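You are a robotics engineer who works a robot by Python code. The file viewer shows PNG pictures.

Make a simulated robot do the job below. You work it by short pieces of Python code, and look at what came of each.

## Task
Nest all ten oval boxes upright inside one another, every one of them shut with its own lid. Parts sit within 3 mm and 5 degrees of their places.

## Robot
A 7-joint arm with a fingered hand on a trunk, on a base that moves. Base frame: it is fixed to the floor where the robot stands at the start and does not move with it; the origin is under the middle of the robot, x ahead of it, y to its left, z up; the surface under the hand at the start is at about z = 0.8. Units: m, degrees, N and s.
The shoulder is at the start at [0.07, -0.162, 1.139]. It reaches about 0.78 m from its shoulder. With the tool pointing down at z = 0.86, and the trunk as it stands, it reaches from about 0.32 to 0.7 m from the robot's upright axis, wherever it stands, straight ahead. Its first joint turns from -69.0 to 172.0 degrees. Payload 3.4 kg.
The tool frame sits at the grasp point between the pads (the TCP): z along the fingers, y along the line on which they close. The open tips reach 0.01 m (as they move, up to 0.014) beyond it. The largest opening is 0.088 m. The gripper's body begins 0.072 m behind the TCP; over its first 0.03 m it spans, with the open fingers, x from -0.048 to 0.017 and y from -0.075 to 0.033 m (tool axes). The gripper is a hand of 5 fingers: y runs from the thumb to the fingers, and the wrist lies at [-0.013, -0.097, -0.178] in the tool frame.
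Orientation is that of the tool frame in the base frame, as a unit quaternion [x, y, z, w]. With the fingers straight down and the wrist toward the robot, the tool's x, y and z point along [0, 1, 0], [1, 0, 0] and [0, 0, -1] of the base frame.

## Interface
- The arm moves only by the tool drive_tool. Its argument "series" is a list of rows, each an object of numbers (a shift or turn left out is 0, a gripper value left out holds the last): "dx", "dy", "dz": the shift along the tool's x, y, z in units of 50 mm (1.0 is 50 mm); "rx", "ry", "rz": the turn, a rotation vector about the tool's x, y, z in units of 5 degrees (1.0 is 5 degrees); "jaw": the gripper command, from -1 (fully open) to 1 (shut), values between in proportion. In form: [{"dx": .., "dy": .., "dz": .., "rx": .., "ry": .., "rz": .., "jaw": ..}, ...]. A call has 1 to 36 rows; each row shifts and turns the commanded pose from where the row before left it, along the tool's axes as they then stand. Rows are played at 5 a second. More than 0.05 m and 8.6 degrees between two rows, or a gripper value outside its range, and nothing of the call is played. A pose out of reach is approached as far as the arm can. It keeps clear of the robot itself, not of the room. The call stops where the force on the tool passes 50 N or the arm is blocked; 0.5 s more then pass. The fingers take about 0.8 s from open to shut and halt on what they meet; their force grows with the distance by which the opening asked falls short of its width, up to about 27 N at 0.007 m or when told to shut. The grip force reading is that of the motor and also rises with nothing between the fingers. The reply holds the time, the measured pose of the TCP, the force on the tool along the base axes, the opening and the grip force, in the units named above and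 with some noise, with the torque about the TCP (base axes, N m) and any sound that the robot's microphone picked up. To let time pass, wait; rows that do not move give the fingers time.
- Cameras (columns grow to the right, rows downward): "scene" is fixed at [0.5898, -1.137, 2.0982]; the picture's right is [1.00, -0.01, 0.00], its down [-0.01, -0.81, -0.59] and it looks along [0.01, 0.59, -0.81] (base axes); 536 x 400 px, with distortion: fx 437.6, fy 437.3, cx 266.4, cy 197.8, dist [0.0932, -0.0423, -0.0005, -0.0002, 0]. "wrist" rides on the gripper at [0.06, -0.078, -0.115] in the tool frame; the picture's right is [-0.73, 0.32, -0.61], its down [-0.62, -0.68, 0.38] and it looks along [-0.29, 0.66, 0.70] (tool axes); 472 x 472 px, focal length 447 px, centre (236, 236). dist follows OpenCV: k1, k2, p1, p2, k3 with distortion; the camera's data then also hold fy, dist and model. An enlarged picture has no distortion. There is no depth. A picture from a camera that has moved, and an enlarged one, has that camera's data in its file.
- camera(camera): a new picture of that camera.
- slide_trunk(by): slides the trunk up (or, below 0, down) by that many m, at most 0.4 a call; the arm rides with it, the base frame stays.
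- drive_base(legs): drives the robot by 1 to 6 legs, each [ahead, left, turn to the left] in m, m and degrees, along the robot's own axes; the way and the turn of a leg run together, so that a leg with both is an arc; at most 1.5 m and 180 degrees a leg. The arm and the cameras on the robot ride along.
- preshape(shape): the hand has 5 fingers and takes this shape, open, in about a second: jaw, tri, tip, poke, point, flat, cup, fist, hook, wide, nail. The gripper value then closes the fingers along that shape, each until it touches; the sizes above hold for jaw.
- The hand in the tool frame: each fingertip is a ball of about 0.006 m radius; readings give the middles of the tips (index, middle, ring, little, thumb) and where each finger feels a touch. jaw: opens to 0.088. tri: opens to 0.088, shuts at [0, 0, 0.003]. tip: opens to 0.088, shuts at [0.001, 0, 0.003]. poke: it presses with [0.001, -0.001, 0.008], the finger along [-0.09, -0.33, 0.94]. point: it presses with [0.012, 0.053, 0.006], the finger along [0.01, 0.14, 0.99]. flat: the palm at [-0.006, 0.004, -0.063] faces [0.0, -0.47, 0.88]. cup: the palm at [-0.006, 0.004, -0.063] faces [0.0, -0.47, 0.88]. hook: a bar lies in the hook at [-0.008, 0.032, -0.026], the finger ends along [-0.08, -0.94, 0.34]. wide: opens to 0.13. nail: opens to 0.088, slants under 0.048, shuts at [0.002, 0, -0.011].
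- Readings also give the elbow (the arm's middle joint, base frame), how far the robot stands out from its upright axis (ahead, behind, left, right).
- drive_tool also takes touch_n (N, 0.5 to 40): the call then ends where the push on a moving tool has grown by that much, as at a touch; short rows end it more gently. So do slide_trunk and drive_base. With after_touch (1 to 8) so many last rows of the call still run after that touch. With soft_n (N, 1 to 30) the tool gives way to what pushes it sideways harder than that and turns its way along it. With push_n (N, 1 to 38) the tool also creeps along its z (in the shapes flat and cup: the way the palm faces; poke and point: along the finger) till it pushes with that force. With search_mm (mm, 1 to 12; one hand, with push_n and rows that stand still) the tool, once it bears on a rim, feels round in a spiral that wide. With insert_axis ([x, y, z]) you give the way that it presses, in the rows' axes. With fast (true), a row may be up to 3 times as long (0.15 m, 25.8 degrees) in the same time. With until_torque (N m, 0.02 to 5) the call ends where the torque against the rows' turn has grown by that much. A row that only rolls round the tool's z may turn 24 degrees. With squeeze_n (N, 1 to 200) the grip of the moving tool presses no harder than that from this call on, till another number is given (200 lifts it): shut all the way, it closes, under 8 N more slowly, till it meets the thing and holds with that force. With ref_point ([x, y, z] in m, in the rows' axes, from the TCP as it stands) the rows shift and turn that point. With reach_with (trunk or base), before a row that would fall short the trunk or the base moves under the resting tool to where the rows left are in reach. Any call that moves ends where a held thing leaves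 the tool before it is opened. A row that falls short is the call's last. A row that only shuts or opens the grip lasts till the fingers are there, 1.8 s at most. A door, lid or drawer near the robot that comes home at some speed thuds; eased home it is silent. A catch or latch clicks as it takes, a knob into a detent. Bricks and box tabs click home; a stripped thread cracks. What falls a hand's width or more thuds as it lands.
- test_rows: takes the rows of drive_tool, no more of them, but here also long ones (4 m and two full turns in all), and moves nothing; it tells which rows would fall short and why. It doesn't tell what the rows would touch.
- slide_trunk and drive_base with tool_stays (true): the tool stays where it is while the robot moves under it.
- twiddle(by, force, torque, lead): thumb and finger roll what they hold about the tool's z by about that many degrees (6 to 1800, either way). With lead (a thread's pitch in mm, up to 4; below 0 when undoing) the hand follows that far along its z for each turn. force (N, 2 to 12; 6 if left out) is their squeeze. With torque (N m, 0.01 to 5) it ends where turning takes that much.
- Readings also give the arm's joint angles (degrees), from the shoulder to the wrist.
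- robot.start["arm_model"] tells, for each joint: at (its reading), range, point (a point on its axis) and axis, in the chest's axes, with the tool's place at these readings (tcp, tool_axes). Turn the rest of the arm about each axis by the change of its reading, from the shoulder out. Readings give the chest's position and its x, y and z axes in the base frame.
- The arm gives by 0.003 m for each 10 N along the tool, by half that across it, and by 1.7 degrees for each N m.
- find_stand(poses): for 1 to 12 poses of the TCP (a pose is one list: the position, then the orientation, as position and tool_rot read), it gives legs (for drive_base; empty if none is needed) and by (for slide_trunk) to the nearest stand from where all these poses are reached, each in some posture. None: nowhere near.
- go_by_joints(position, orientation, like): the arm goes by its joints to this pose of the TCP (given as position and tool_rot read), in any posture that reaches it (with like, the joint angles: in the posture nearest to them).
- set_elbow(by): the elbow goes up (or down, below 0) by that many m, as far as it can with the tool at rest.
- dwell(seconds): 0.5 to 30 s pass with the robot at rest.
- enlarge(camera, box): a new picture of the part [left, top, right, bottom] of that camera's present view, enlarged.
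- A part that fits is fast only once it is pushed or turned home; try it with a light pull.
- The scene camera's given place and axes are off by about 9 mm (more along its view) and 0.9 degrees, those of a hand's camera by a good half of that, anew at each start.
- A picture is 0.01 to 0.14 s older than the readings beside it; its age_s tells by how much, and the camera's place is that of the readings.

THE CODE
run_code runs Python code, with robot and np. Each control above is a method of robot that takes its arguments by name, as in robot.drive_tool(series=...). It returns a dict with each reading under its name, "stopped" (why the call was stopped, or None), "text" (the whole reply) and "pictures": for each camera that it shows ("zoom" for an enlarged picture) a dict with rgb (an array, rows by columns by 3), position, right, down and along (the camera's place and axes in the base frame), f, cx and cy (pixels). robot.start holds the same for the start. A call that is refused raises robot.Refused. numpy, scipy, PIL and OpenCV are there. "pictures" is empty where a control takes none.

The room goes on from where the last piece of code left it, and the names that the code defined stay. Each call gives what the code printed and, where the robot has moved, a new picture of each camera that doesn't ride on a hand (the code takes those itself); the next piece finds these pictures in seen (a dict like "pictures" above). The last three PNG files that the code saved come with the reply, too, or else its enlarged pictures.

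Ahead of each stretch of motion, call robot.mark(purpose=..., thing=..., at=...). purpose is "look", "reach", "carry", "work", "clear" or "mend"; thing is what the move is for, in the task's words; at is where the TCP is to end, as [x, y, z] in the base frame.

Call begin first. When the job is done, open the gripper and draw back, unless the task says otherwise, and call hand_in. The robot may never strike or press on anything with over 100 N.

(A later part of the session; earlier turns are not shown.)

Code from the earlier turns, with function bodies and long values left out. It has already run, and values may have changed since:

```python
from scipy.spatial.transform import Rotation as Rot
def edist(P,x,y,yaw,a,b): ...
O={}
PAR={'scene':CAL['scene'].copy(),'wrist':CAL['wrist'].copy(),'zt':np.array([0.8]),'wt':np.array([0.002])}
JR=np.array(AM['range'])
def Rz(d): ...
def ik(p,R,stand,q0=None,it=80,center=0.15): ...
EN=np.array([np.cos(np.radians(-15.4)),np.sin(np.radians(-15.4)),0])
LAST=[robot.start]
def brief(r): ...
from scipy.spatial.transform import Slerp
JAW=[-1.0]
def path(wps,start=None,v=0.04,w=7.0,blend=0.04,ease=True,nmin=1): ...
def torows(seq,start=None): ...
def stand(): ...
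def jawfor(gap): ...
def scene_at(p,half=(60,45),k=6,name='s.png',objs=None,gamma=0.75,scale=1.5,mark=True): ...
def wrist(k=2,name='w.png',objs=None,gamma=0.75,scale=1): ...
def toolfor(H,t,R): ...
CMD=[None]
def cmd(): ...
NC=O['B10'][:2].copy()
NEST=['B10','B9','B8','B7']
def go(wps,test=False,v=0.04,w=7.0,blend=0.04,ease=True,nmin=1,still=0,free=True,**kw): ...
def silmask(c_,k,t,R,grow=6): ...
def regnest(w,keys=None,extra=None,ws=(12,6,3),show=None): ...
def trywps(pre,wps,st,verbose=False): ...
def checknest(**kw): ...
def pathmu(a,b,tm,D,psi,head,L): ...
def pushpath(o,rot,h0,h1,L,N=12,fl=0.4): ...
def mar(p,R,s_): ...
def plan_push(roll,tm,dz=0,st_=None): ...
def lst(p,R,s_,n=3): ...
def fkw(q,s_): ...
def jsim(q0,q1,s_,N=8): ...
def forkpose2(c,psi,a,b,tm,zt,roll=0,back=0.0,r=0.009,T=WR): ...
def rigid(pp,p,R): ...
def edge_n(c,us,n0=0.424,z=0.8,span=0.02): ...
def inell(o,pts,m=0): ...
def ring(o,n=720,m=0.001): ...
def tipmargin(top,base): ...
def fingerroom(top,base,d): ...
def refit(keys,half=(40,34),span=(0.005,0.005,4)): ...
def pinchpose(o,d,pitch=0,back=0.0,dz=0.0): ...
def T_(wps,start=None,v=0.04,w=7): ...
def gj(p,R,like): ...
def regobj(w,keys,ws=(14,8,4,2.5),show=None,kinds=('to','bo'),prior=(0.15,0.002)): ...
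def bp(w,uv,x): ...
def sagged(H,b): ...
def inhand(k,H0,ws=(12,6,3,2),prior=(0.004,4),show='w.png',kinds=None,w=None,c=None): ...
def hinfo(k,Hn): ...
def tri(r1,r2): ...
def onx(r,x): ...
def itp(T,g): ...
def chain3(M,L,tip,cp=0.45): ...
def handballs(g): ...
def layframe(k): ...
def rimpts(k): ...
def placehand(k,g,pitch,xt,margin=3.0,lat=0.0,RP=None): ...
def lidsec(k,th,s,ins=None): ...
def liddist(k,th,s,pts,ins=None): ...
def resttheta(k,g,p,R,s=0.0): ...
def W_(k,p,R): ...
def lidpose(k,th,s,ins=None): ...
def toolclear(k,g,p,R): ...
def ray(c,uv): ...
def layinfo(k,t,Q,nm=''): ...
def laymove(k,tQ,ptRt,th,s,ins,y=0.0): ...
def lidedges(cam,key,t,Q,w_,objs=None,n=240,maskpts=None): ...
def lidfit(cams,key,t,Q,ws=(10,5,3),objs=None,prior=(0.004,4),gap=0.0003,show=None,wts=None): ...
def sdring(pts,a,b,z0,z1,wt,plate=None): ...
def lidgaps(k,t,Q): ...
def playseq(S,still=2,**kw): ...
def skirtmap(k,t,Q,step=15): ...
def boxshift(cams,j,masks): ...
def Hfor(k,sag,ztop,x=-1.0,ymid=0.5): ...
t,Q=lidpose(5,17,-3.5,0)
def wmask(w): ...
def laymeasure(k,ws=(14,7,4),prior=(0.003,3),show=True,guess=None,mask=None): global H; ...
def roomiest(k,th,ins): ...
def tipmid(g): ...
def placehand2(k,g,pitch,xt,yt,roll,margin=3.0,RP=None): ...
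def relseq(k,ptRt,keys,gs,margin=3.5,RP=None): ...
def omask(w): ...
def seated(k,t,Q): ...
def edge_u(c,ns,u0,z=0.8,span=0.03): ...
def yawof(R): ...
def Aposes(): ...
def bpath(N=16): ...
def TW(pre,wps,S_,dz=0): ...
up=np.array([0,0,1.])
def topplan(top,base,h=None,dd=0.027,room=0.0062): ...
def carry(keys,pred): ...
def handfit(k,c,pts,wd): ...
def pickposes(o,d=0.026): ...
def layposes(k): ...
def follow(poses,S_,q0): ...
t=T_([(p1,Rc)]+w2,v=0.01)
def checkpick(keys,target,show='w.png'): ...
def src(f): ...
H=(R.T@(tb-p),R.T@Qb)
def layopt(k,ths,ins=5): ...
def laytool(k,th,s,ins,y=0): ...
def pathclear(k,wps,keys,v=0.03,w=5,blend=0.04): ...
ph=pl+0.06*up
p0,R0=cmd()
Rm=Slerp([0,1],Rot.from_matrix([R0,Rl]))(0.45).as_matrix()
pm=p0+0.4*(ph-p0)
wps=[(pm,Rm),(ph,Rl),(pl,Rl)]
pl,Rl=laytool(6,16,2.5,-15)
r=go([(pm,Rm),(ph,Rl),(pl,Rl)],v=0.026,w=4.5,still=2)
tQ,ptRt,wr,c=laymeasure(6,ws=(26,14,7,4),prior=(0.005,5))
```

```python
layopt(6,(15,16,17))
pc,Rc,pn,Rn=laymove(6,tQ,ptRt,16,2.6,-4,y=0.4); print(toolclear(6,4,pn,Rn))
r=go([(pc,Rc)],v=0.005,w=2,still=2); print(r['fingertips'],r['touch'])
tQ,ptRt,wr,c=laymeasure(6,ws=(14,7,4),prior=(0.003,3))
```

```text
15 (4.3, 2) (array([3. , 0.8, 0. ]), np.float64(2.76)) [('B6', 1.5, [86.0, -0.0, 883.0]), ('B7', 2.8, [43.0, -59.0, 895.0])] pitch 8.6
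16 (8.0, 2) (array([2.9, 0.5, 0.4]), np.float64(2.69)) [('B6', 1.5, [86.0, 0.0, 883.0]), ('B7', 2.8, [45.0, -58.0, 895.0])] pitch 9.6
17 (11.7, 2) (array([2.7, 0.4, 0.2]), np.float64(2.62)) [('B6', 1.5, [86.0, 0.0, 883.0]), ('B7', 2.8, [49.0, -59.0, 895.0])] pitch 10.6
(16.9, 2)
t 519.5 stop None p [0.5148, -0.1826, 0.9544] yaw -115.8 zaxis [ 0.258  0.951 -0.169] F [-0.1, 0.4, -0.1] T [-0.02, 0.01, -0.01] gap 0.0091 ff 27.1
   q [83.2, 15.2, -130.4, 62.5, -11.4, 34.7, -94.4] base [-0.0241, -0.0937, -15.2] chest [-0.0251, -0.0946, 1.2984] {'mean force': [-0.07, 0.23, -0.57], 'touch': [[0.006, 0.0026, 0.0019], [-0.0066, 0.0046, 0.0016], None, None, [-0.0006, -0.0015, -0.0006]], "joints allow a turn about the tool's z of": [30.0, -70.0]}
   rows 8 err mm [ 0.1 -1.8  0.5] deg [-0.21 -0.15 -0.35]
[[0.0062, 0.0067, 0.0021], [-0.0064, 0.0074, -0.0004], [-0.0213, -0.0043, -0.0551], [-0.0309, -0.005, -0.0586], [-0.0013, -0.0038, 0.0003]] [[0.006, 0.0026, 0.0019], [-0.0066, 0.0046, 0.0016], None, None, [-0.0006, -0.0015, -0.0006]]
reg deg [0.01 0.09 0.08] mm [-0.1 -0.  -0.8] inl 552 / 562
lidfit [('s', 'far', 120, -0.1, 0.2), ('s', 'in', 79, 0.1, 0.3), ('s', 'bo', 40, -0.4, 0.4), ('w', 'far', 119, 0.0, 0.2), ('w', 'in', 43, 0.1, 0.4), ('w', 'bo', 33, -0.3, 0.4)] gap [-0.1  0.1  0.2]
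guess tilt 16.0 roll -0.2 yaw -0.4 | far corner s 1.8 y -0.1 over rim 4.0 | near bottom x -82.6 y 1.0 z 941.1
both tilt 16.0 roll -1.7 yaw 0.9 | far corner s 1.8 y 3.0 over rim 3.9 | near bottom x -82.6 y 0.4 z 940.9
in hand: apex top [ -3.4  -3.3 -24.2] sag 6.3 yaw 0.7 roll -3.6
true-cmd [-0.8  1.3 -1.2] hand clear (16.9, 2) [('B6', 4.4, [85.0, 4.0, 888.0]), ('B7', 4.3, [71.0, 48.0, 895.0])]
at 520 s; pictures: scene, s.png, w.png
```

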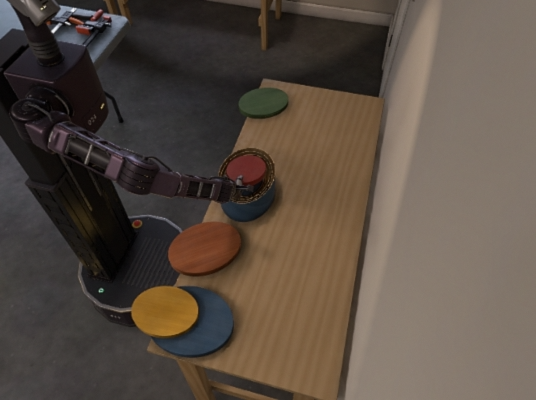

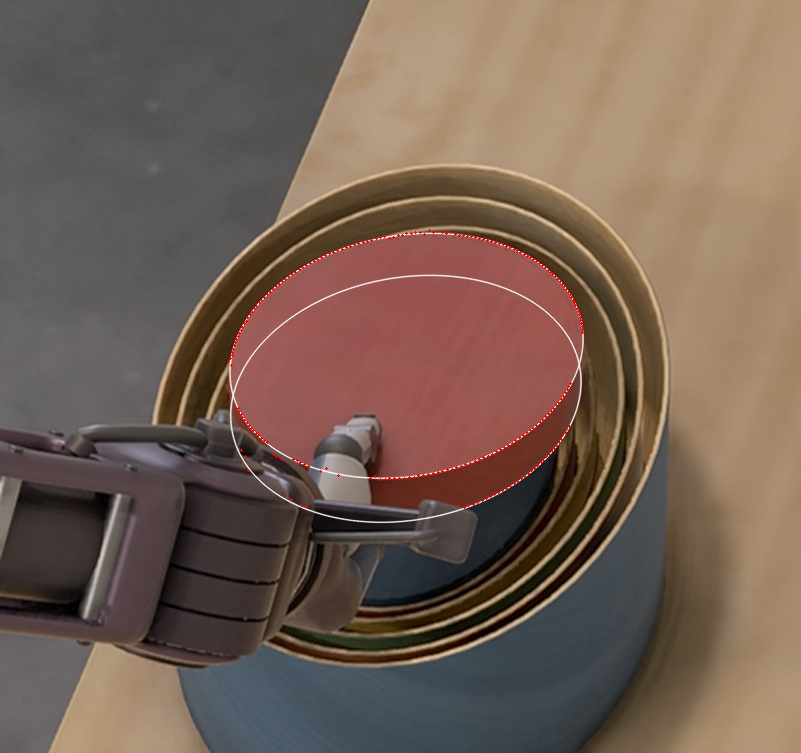

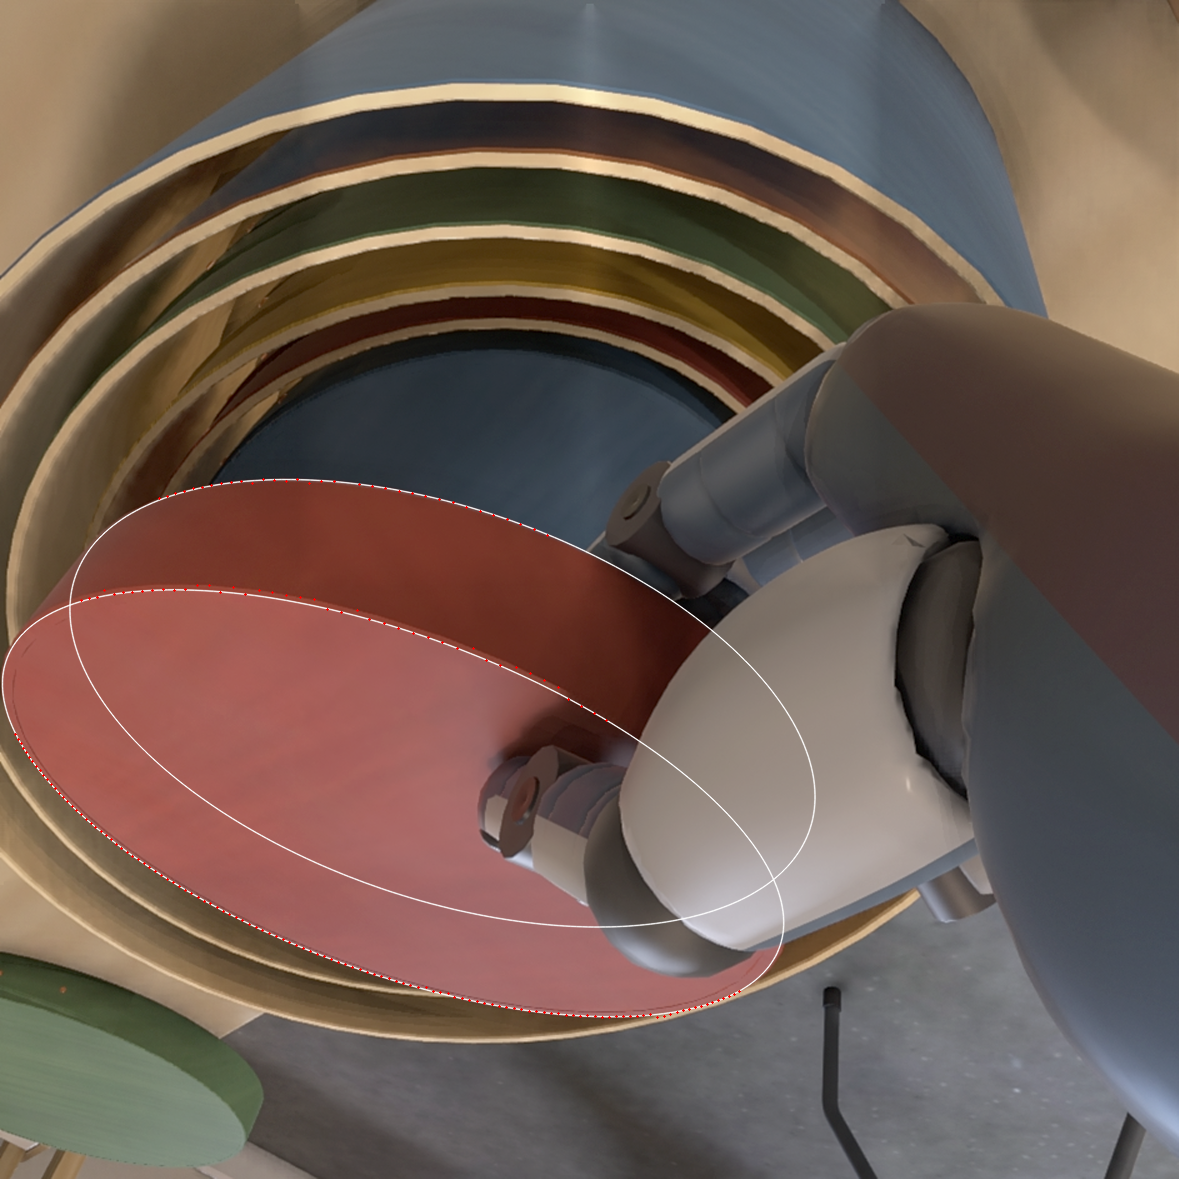

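```python
pc1,Rc1,_,_=laymove(6,tQ,ptRt,16,2.8,-1.5,y=0.4); pc,Rc,pn,Rn=laymove(6,tQ,ptRt,16,2.4,6,y=0.4); print(toolclear(6,4,pn,Rn))
r=go([(pc1,Rc1),(pc,Rc)],v=0.003,w=1.2,blend=0.002,still=2); print(r['fingertips'],r['touch'])
tQ,ptRt,wr,c=laymeasure(6,ws=(14,7,4),prior=(0.003,3))
```

```text
(7.5, 2)
t 521.4 stop None p [0.5164, -0.1805, 0.9433] yaw -127.1 zaxis [ 0.271  0.948 -0.166] F [1.0, -0.3, -0.4] T [0.03, -0.03, 0.0] gap 0.0097 ff 26.9
   q [81.3, 14.3, -130.0, 59.5, -10.9, 36.3, -93.6] base [-0.0241, -0.0937, -15.2] chest [-0.0251, -0.0946, 1.2984] {'mean force': [0.47, 0.4, -0.12], 'touch': [[0.0053, 0.0035, 0.002], [-0.0073, 0.0024, 0.0011], None, None, [0.0005, -0.0008, -0.0009]], "joints allow a turn about the tool's z of": [30.0, -70.0]}
   rows 9 err mm [ 0.5  1.3 -0.9] deg [ 0.16 -0.01  0.16]
[[0.0062, 0.0067, 0.0021], [-0.0081, 0.0075, 0.0004], [-0.0213, -0.0043, -0.0551], [-0.0309, -0.005, -0.0586], [0.0003, -0.0039, 0.0]] [[0.0053, 0.0035, 0.002], [-0.0073, 0.0024, 0.0011], None, None, [0.0005, -0.0008, -0.0009]]
reg deg [0.1 0.1 0.1] mm [ 0.2 -0.2 -0.7] inl 569 / 585
lidfit [('s', 'far', 120, -0.1, 0.1), ('s', 'in', 79, -0.1, 0.2), ('s', 'bo', 41, -0.4, 0.4), ('w', 'far', 135, 0.1, 0.2), ('w', 'in', 42, 3.1, 3.1), ('w', 'bo', 31, -1.0, 1.0)] gap [-0.1  0.   0.2]
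guess tilt 15.8 roll 0.0 yaw 0.3 | far corner s 2.7 y 0.9 over rim -5.5 | near bottom x -81.9 y 0.1 z 931.1
both tilt 15.4 roll 3.7 yaw 0.3 | far corner s 2.8 y 2.1 over rim -4.2 | near bottom x -82.1 y 1.2 z 931.1
in hand: apex top [ -3.2  -3.2 -24.6] sag 5.8 yaw 0.6 roll 0.2
true-cmd [-0.9  0.5 -0.5] hand clear (7.5, 2) [('B6', 1.2, [60.0, -44.0, 888.0]), ('B7', 2.6, [61.0, 52.0, 895.0])]
at 521 s; pictures: scene, s.png, w.png
```

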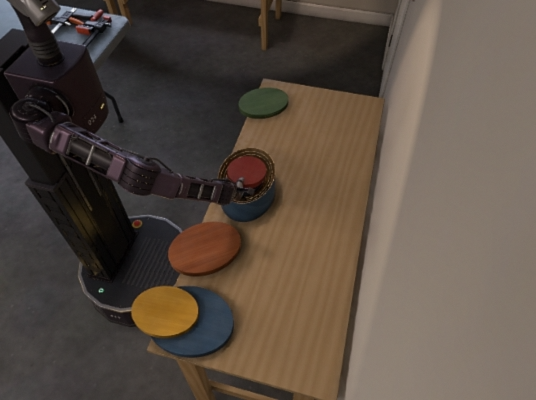

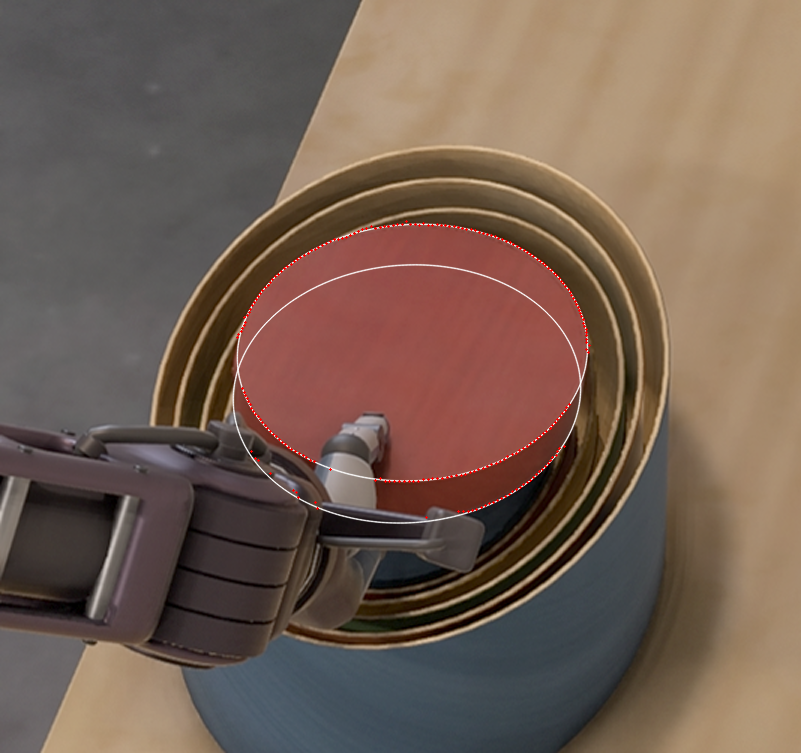

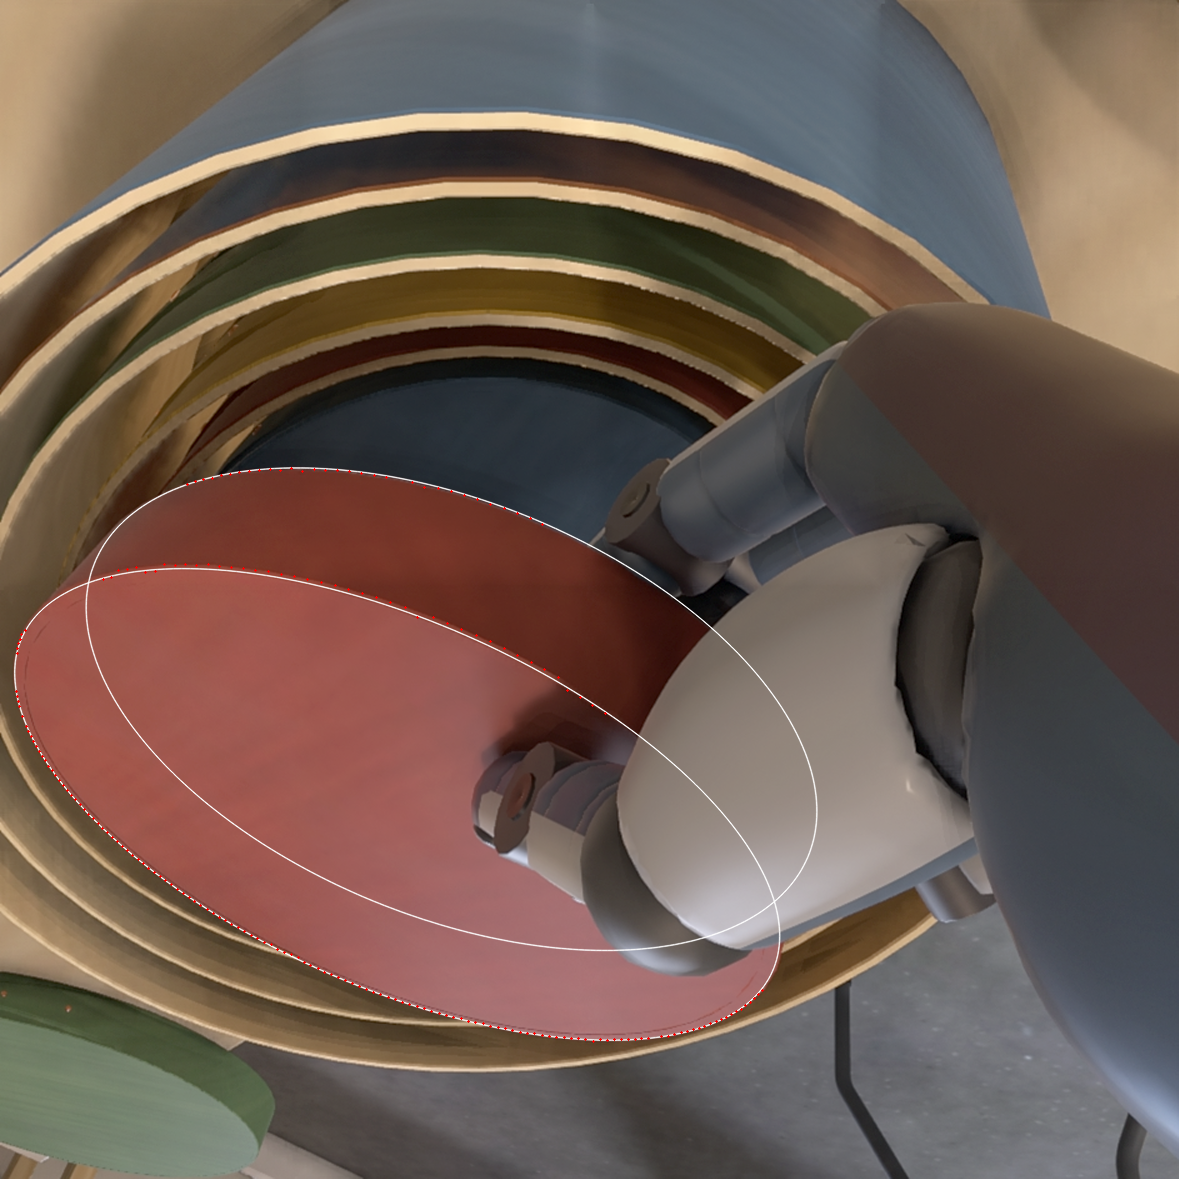

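```python
pt,Rt=ptRt; dcmd=cmd()[0]-pt; yt=-2.0
keys=[(9,11,0,yt,0),(14,12.5,0,yt,2),(22,17,-1.5,yt,5),(32,23,-5,yt,8),(44,30,-11,yt,8),(56,36,-18,yt,8),(62,40,-24,yt,8)]
S=relseq(6,ptRt,keys,np.arange(10,63,4),margin=5.2,RP=rimpts(6))
print(T_([(p+dcmd,R) for p,R,g in S[::3]]))
```

```text
start [  4.    9.5 -53.   -1.4   3.6]
10 [-52.6  -3.1 941.3] tip [-53.   -2.  929.4] 2 (7.0, 2) (np.float64(19.8), 0, 14)
14 [-52.2  -3.4 938.7] tip [-53.  -2. 925.] 2 (6.6, 2) (np.float64(18.4), 0, 14)
18 [-52.2  -3.9 935.3] tip [-53.7  -2.  919.8] 2 (6.0, 2) (np.float64(16.8), 0, 13)
22 [-52.1  -4.5 934. ] tip [-54.5  -2.  916.8] 1 (5.7, 1) (np.float64(16.2), 0, 13)
26 [-52.4  -5.1 932.6] tip [-55.9  -2.  913.7] 1 (5.2, 1) (np.float64(15.8), 0, 14)
30 [-52.3  -5.7 932.6] tip [-57.3  -2.  912. ] 1 (5.2, 1) (np.float64(15.6), 0, 14)
34 [-52.4  -6.2 933.3] tip [-59.   -2.  911.1] 1 (5.2, 1) (np.float64(15.8), 0, 14)
38 [-52.6  -6.5 933.5] tip [-61.   -2.  909.7] 1 (5.2, 1) (np.float64(15.8), 0, 15)
42 [-52.6  -6.8 933. ] tip [-63.   -2.  907.8] 1 (5.2, 1) (np.float64(15.6), 0, 15)
46 [-52.8  -7.1 932.1] tip [-65.2  -2.  905.5] 1 (5.2, 1) (np.float64(15.2), 0, 15)
50 [-53.1  -7.4 931.4] tip [-67.5  -2.  903.5] 1 (5.2, 1) (np.float64(14.8), 0, 16)
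54 [-53.4  -7.7 930.8] tip [-69.8  -2.  901.8] 1 (5.2, 1) (np.float64(14.4), 0, 16)
58 [-54.1  -8.  930.8] tip [-73.   -2.  900.6] 1 (5.2, 1) (np.float64(14.0), 0, 17)
62 [-55.3  -8.3 931.8] tip [-77.   -2.  900.8] 1 (5.2, 1) (np.float64(13.8), 0, 19)
(5, 'every row is in reach')
at 521 s; pictures: scene
```

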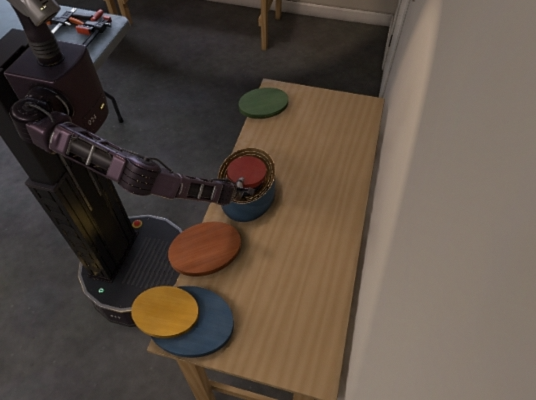

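```python
robot.mark(purpose='carry',thing='lid 6',at=[float(x) for x in S[-1][0]])
r=playseq(S); print(r['touch'])
t,Q=lidpose(6,14,3)
tQ,ptRt,wr,c=laymeasure(6,ws=(20,10,5),prior=(0.004,4),guess=(t,Q),mask=lambda w:wmask(w)|omask(w))
```

```text
t 525.0 stop None p [0.5206, -0.1829, 0.9326] yaw -118.7 zaxis [ 0.214  0.736 -0.642] F [0.1, 0.6, -0.4] T [0.04, -0.01, -0.02] gap 0.0599 ff 0.1
   q [87.5, 2.1, -133.3, 54.9, -46.8, 49.0, -48.7] base [-0.0241, -0.0937, -15.2] chest [-0.0256, -0.0938, 1.2975] {'mean force': [0.09, 0.39, -0.19], "joints allow a turn about the tool's z of": [20.0, -30.0]}
   tips [[0.0061, 0.0373, 0.003], [-0.0083, 0.0367, 0.0032], [-0.0216, -0.006, -0.0468], [-0.0313, -0.0074, -0.0524], [-0.0002, -0.0382, 0.0017]]
Traceback (most recent call last):
  File "code275", line 2, in <module>
    r=playseq(S); print(r['touch'])
                        ~^^^^^^^^^
KeyError: 'touch'
at 525 s; pictures: scene
```

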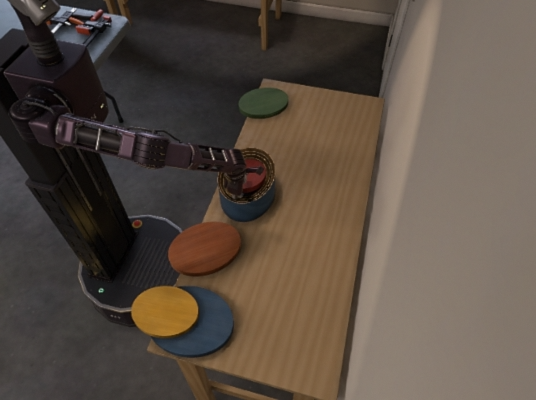

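```python
t,Q=lidpose(6,14,3)
tQ,ptRt,wr,c=laymeasure(6,ws=(20,10,5),prior=(0.004,4),guess=(t,Q),mask=lambda w:wmask(w)|omask(w))
```

```text
reg deg [-0.06  0.03  0.09] mm [-1.  -1.8 -0.4] inl 285 / 297
lidfit [('s', 'far', 27, -0.0, 0.6), ('s', 'in', 72, 0.0, 0.3), ('s', 'bo', 58, -0.3, 0.5), ('w', 'far', 11, -0.3, 0.4), ('w', 'in', 39, 0.6, 1.7), ('w', 'bo', 40, -0.4, 0.7)] gap [-0.2 -0.3 -0.3]
guess tilt 14.0 roll 0.0 yaw -0.0 | far corner s 3.0 y -0.0 over rim -18.1 | near bottom x -83.0 y -0.0 z 912.9
both tilt 12.8 roll -1.7 yaw 2.2 | far corner s 4.9 y 4.5 over rim -18.7 | near bottom x -81.9 y -2.3 z 908.7
in hand: apex top [ -4.2  17.3 -14.9] sag -26.7 yaw -6.3 roll -9.4
true-cmd [-1.3  0.5 -0.7] hand clear (5.6, 1) [('B6', -0.2, [84.0, 9.0, 888.0]), ('B7', -0.8, [95.0, 12.0, 889.0])]
at 525 s; pictures: s.png, w.png
```

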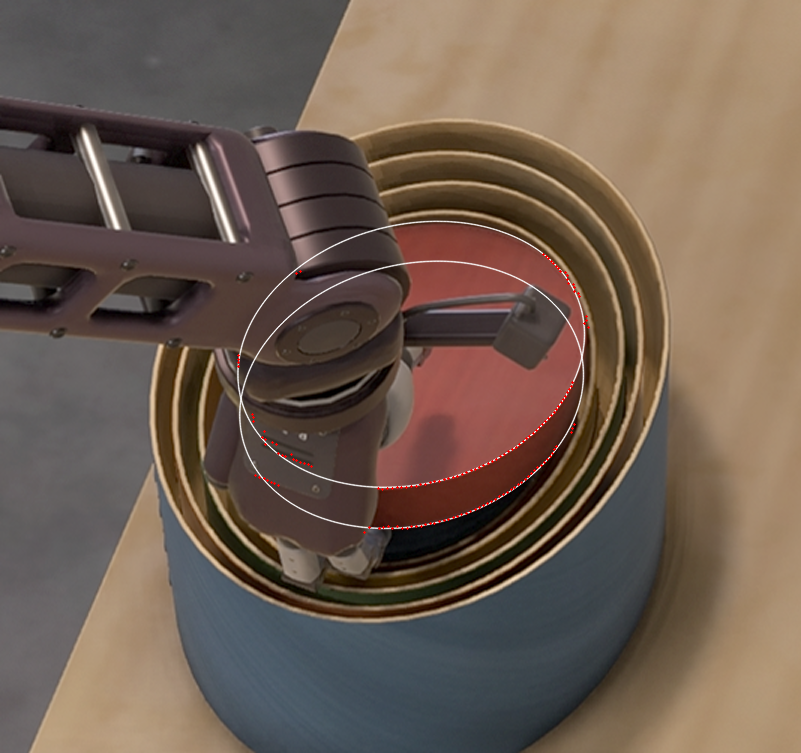

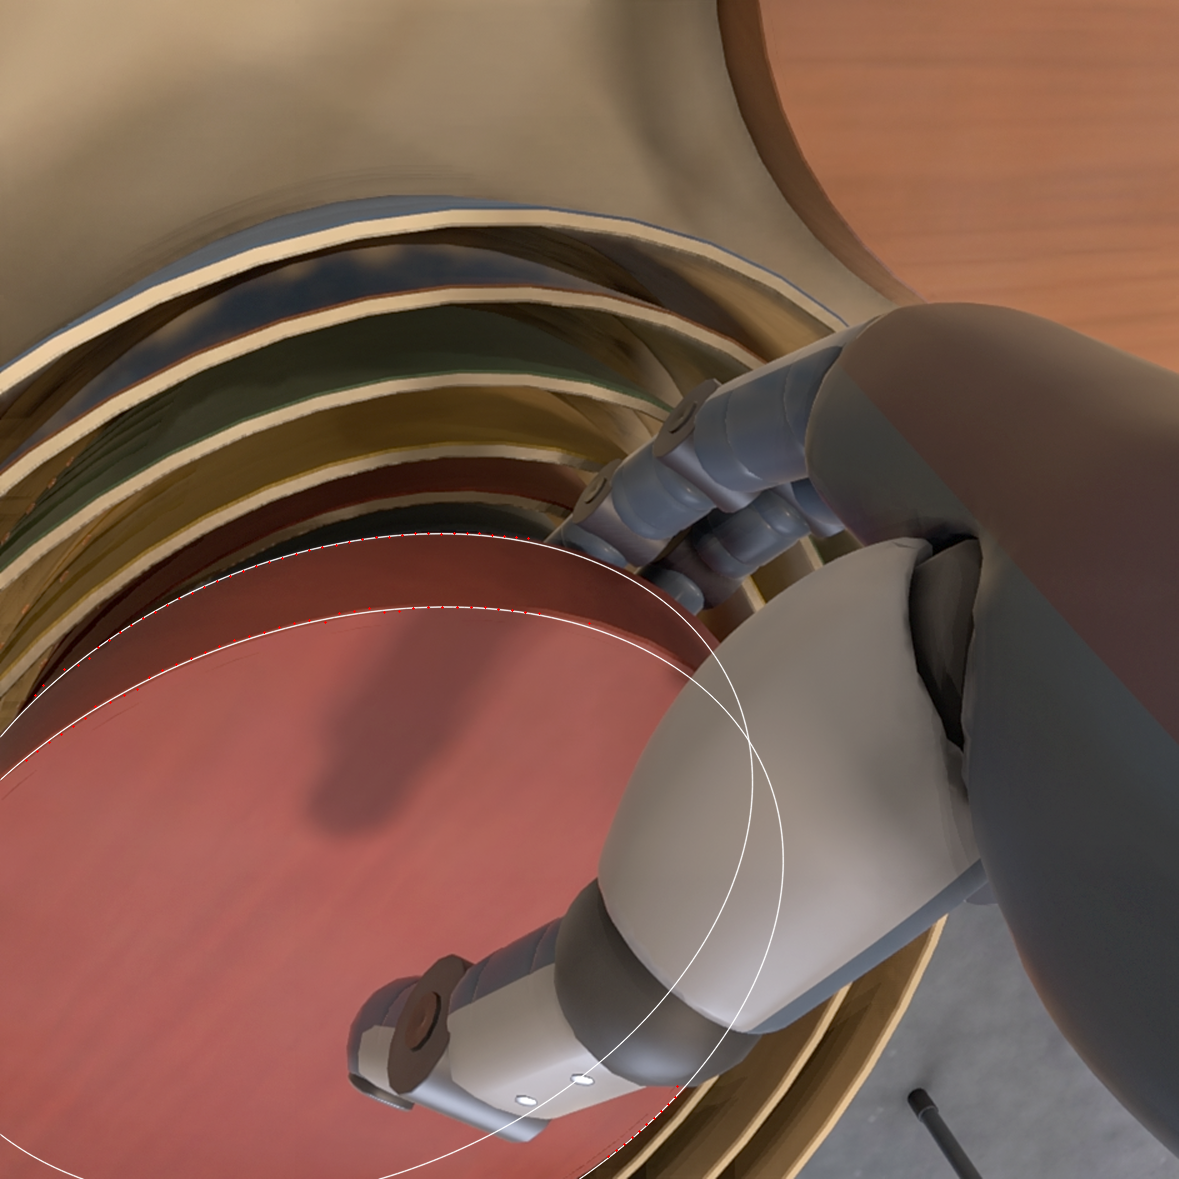

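```python
def withdraw(k,steps=((4,0),(40,0),(68,10),(78,20)),ang=41,dy=0.0):
    c0,F,_=layframe(k); p0,R0=cmd(); d=F@np.array([-np.cos(np.radians(ang)),0,np.sin(np.radians(ang))])
    seq=[(p0+d*s/1e3+up*z/1e3+F[:,1]*dy/1e3,R0,JAW[0]) for s,z in steps]
    print([toolclear(k,max(LAST[0]['finger_gap']*1e3,9),p-dcmd,R) for p,R,_ in seq]); robot.mark(purpose='clear',thing='lid %d'%k,at=[float(x) for x in seq[-1][0]])
    r=robot.drive_tool(series=torows(seq,(p0,R0))+[dict(dx=0.0)]*2); brief(r); CMD[0]=(seq[-1][0],R0) if not r['stopped'] else None; print(r.get('sound'),[l for l in r['text'].split('\n') if 'sound' in l or 'hear' in l]); return r
r=withdraw(6,dy=0.5)
def seatfit(k,th=0,ws=(16,8,4),prior=(0.004,4)):
    b=O['B%d'%k]; c0,F,_=layframe(k); h=PAR['sL%d'%k][2]; t,Q=(np.r_[b[:2],b[6]+0.0034-h],F) if th==0 else lidpose(k,th,6)
    key='L%d'%k; w=wrist(name=None); w['mask']=wmask(w)|omask(w); wr=regnest(w,keys=[j for j in NEST if j[0]=='B' and j!='B%d'%k],extra=silmask(w,key,t,Q,grow=14)) if k<10 else w
    c=scene_at(np.r_[NC,t[2]+0.01],half=(42,42),name=None); objs={j:O[j] for j in NEST}
    tb,Qb=lidfit([c,wr],key,t,Q,ws=ws,prior=prior,objs=objs,show=['s.png','w.png'],gap=0.0004); layinfo(k,tb,Qb,'fit')
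    print('centre off (along,left)',np.round((tb-c0)@F*1e3,1)[:2],'top %.4f, seated %.4f'%((tb+Qb[:,2]*h)[2],b[6]+0.0034)); return tb,Qb
tb,Qb=seatfit(6)
```

```text
[(6.9, 1), (13.9, 1), (35.0, 0), (51.8, 0)]
t 526.4 stop None p [0.5043, -0.2419, 1.0033] yaw -118.7 zaxis [ 0.214  0.736 -0.642] F [-0.7, 0.5, -0.2] T [0.0, -0.01, 0.02] gap 0.0599 ff 0.1
   q [95.0, 17.1, -124.0, 70.6, -58.0, 55.5, -43.4] base [-0.0241, -0.0937, -15.2] chest [-0.0249, -0.0945, 1.3009] {'mean force': [-0.35, -0.5, 0.28], "joints allow a turn about the tool's z of": [30.0, -190.0]}
None []
reg deg [-0.05 -0.01  0.02] mm [-0.1 -0.7 -0.7] inl 268 / 268
lidfit [('s', 'far', 88, 0.0, 0.2), ('s', 'in', 16, 0.1, 0.5), ('w', 'far', 18, -0.0, 0.3), ('w', 'in', 11, -0.5, 0.5)] gap [-0.1  0.1  0.1]
fit tilt -1.6 roll 0.5 yaw -1.3 | far corner s 4.0 y -1.8 over rim -17.0 | near bottom x -87.1 y 2.2 z 866.7
centre off (along,left) [1.8 0.2] top 0.8894, seated 0.8919
at 526 s; pictures: scene, s.png, w.png
```

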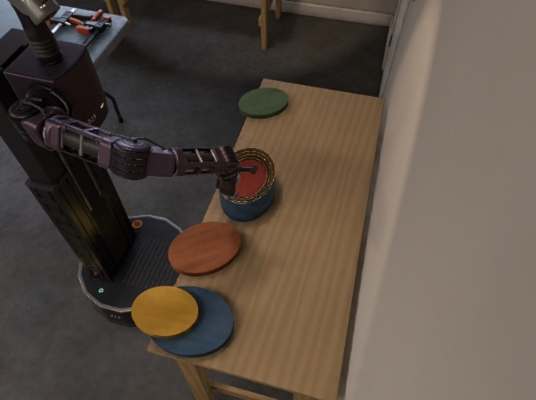

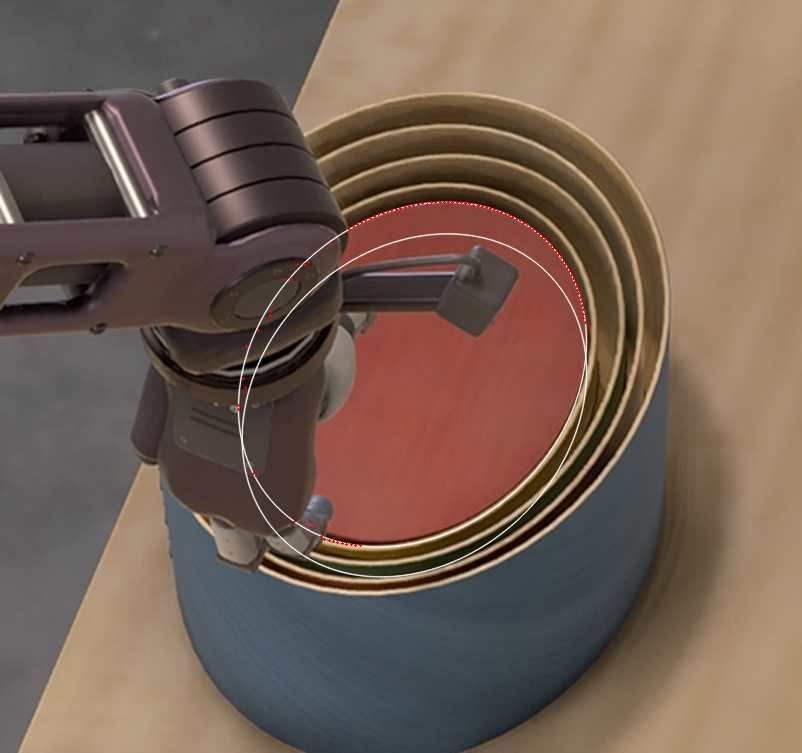

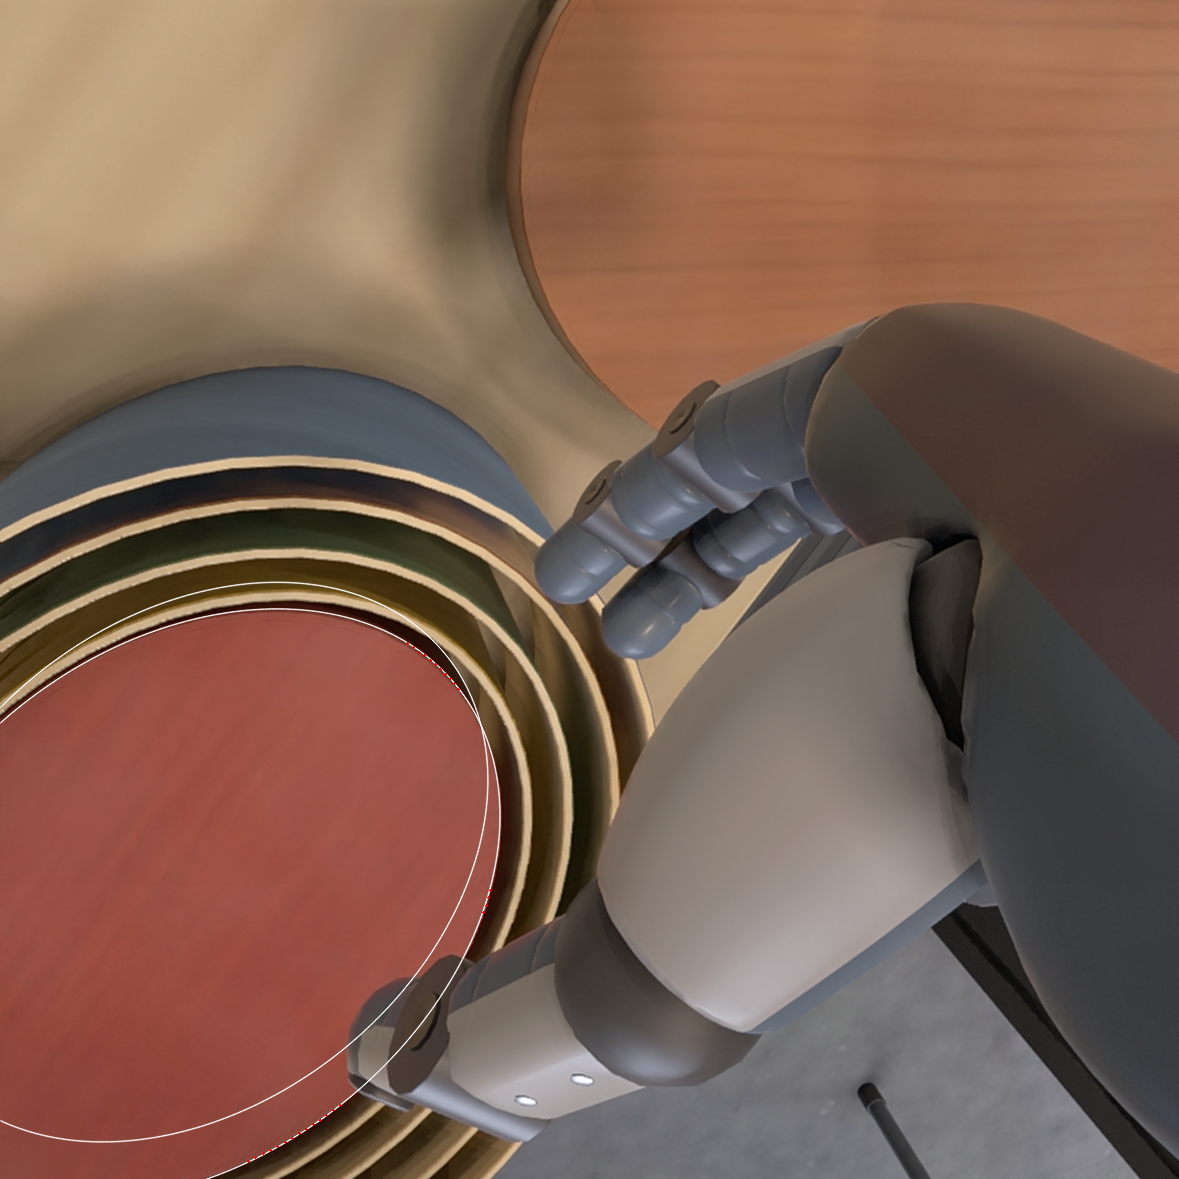

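```python
seated(6,np.r_[tb[:2],0],Qb); print(O['L6'])
refit(['L7','L10'])
print(O['L7'],O['L10']); print([ (d,round(fingerroom(O['L7'],O['L10'],d)*1e3,1)) for d in(0.024,0.026,0.028)], tipmargin(O['L7'],O['L10']))
P7=pickposes(O['L7'],0.026); print(P7[0][0],P7[1][0])
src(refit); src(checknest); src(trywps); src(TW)
```

```text
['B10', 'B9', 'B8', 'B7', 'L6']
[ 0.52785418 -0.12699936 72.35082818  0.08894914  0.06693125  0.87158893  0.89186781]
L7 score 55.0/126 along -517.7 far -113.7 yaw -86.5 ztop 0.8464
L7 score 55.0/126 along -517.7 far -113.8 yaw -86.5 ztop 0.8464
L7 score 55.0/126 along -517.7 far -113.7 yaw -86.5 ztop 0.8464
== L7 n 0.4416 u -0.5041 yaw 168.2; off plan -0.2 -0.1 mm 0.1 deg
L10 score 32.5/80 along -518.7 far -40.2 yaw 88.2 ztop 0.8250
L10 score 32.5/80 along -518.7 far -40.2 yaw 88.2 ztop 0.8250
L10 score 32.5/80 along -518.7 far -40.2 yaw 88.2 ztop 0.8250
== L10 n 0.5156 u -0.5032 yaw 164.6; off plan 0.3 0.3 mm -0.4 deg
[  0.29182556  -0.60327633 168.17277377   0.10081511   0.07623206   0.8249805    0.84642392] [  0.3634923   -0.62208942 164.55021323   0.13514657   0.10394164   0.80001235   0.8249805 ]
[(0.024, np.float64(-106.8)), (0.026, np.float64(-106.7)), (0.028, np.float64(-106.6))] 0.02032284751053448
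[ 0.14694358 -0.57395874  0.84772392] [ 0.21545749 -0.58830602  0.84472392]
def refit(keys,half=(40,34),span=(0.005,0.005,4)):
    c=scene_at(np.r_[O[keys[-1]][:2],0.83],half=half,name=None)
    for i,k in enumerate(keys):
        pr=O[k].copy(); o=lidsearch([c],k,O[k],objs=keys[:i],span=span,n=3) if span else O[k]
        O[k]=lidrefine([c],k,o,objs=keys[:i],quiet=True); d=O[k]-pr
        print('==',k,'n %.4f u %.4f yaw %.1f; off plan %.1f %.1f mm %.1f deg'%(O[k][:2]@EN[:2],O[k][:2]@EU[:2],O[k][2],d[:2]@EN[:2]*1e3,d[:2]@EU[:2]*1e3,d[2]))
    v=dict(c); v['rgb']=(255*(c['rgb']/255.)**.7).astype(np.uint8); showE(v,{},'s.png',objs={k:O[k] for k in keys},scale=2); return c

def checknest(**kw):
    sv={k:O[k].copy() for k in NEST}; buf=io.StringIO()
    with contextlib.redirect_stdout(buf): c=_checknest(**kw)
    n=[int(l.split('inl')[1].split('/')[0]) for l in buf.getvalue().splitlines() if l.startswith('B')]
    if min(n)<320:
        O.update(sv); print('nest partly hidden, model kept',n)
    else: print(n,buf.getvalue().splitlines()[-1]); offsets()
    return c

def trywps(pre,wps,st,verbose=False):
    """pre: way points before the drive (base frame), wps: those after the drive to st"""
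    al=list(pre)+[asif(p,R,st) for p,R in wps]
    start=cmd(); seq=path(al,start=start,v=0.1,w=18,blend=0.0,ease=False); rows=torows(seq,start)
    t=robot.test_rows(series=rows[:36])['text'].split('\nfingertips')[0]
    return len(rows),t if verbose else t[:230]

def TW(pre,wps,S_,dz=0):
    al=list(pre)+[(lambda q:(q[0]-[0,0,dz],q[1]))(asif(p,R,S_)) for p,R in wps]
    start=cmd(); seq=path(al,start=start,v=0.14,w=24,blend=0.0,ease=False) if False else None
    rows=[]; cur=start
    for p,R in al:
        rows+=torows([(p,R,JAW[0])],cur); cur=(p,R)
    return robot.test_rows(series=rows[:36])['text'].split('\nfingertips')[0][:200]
at 526 s; pictures: s.png
```

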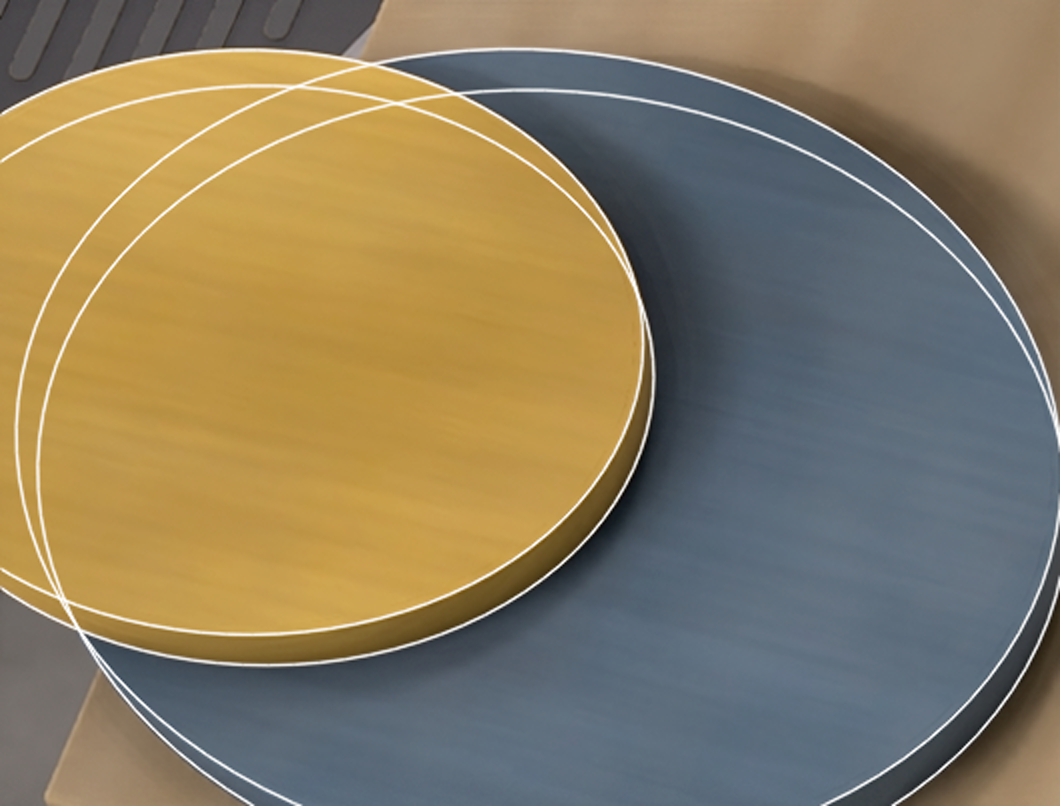

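```python
for j in('L7','L10'): O[j][2]-=180
print([ (d,round(fingerroom(O['L7'],O['L10'],d)*1e3,1)) for d in(0.024,0.026,0.028)])
P7=pickposes(O['L7'],0.026); pk,Rk=P7[1]; pk0=P7[0][0]; p0,R0=cmd()
def handclear(wps,keys,gap=62,v=0.04,w=7,blend=0.05):
    B=handballs(gap); out=[]
    for p,R,_ in path(wps,start=cmd(),v=v,w=w,blend=blend):
        q=B[:,:3]/1e3@R.T+p; m=1
        for j in keys:
            o=O[j]; dh=np.maximum(edist(q,*o[:5]),0); dz=np.maximum(np.maximum(q[:,2]-o[6],o[5]-q[:,2]),0); m=min(m,(np.hypot(dh,dz)-B[:,3]/1e3).min())
        n=q@EN; dh=np.maximum(0.4235-n,0); dz=np.maximum(q[:,2]-0.8,0); m=min(m,(np.hypot(dh,dz)-B[:,3]/1e3).min())
        out.append(round(m*1e3))
    return out
sl=lambda Ra,Rb,s:Slerp([0,1],Rot.from_matrix([Ra,Rb]))(s).as_matrix()
pm=np.array([0.27,-0.46,0.98]); pm2=pk0+np.array([0.0,0.025,0.05])
wps=[(pm,sl(R0,Rk,0.6),JAW[0]),(pm2,sl(R0,Rk,0.93),JAW[0]),(pk0,Rk,jawfor(0.066))]
print(T_(wps+[P7[1],P7[2]])); print(handclear(wps,['B10','L9','L7','L10']))
S_=stand(); print(S_); print(follow([(p0,R0)]+[w[:2] for w in wps]+P7[1:],S_,LAST[0]['joint angles']))
```

```text
[(0.024, np.float64(10.0)), (0.026, np.float64(8.0)), (0.028, np.float64(6.0))]
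(18, 'would fall short: row 10, 11, 12, 13, 14, 15, 16 (row 10: joint 3, 5 at its end (1 is at the shoulder); short by 0.024 m and 4.0 degrees; another posture of the arm reach')
[54, 69, 95, 124, 126, 122, 118, 114, 101, 81, 62, 47, 40, 42, 40, 40]
(-0.0249, -0.0945, np.float64(-15.337027908527082), 1.3009)
([18, 18, -1, -1, -1, -1], array([ 146.,  147., -147.,  104., -114.,   34.,  -35.]))
at 526 s; pictures: scene
```

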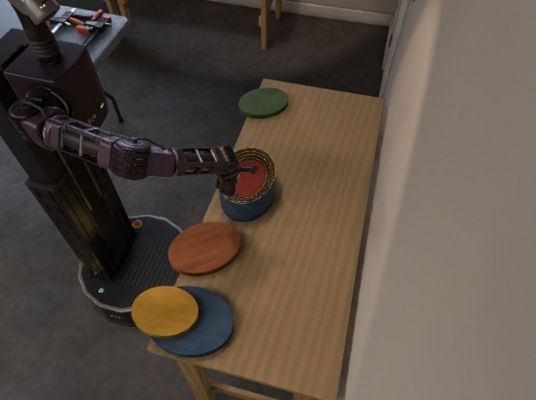

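```python
print(JR.T)
def postures(p,R,S_,n=40,seed=0):
    rng=np.random.default_rng(seed); out=[]
    for i in range(n):
        q,e,m,pts=ik(p,R,S_,q0=rng.uniform(JR[:,0],JR[:,1]),it=80)
        if e<1e-3 and m>3 and not any(np.abs(q-o[0]).max()<12 for o in out): out.append((q,m,pts[3]))
    return sorted(out,key=lambda o:-o[1])
for S2 in (S_,):
    for q,m,el in postures(pk0,Rk,S2):
        print(np.round(q),round(m),np.round(el,2),follow(P7+[(pm,sl(layposes(7)[0][1],Rk,0.6))]+layposes(7),S2,q))
```

```text
[[ -66.  -23. -147.    2. -164.  -81. -172.]
 [ 170.  147.  147.  144.  164.   81.  172.]]
[-24.  73. -50.  91. -87. -37. -22.] 42 [-0.1  -0.54  1.19] ([42, 52, 41, 26, 27, 32, 19, 17], array([  85.,   25., -106.,   75.,  -77.,   64.,  -36.]))
[-31.  13.  39.  91. -98.  44. -72.] 35 [-0.16 -0.32  1.04] ([33, 40, 35, 26, 24, 32, 19, 17], array([  85.,   25., -106.,   75.,  -77.,   64.,  -36.]))
[-27.   8.  46.  91.  76. -52. 106.] 29 [-0.13 -0.3   1.02] ([31, 34, 25, 24, 20, 26, 15, 16], array([  84.,   25., -104.,   75.,  102.,  -65.,  144.]))
[-40.  27.  24.  91.  97. -25. 109.] 26 [-0.19 -0.37  1.08] ([29, 36, 25, 24, 20, 26, 15, 16], array([  84.,   25., -104.,   75.,  102.,  -65.,  144.]))
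[ -42.   64.  -19.   91. -100.  -23.  -20.] 24 [-0.15 -0.51  1.18] ([31, 54, 41, 26, 26, 32, 19, 17], array([  85.,   25., -106.,   75.,  -77.,   64.,  -36.]))
[-45.  40.  10.  91. -47.  10. -94.] 21 [-0.19 -0.43  1.12] ([21, 34, 20, 20, 28, 32, 19, 17], array([  85.,   25., -106.,   75.,  -77.,   64.,  -36.]))
[-27.  73. -46.  91.  92.  36. 158.] 14 [-0.11 -0.54  1.19] ([14, 20, 30, 19, 22, 26, 15, 16], array([  84.,   25., -104.,   75.,  102.,  -65.,  144.]))
[ -6.  76. -73.  91.  98.  43. 159.] 13 [-0.08 -0.55  1.2 ] ([13, 20, 29, 19, 22, 26, 15, 16], array([  84.,   25., -104.,   75.,  102.,  -65.,  144.]))
[158. 106. 127.  91.  94.  38. 158.] 12 [-0.1  -0.54  1.2 ] ([12, 4, 9, 4, -1, -1, -1, -1], array([170., 147., 142., 121.,  72., -81., 172.]))
[159. 106. 126.  91. -86. -38. -21.] 11 [-0.1  -0.54  1.2 ] ([11, 3, 8, 4, -1, -1, -1, -1], array([170., 147., 133., 119., -82.,  81.,  53.]))
at 526 s; pictures: none, as the robot has not moved
```

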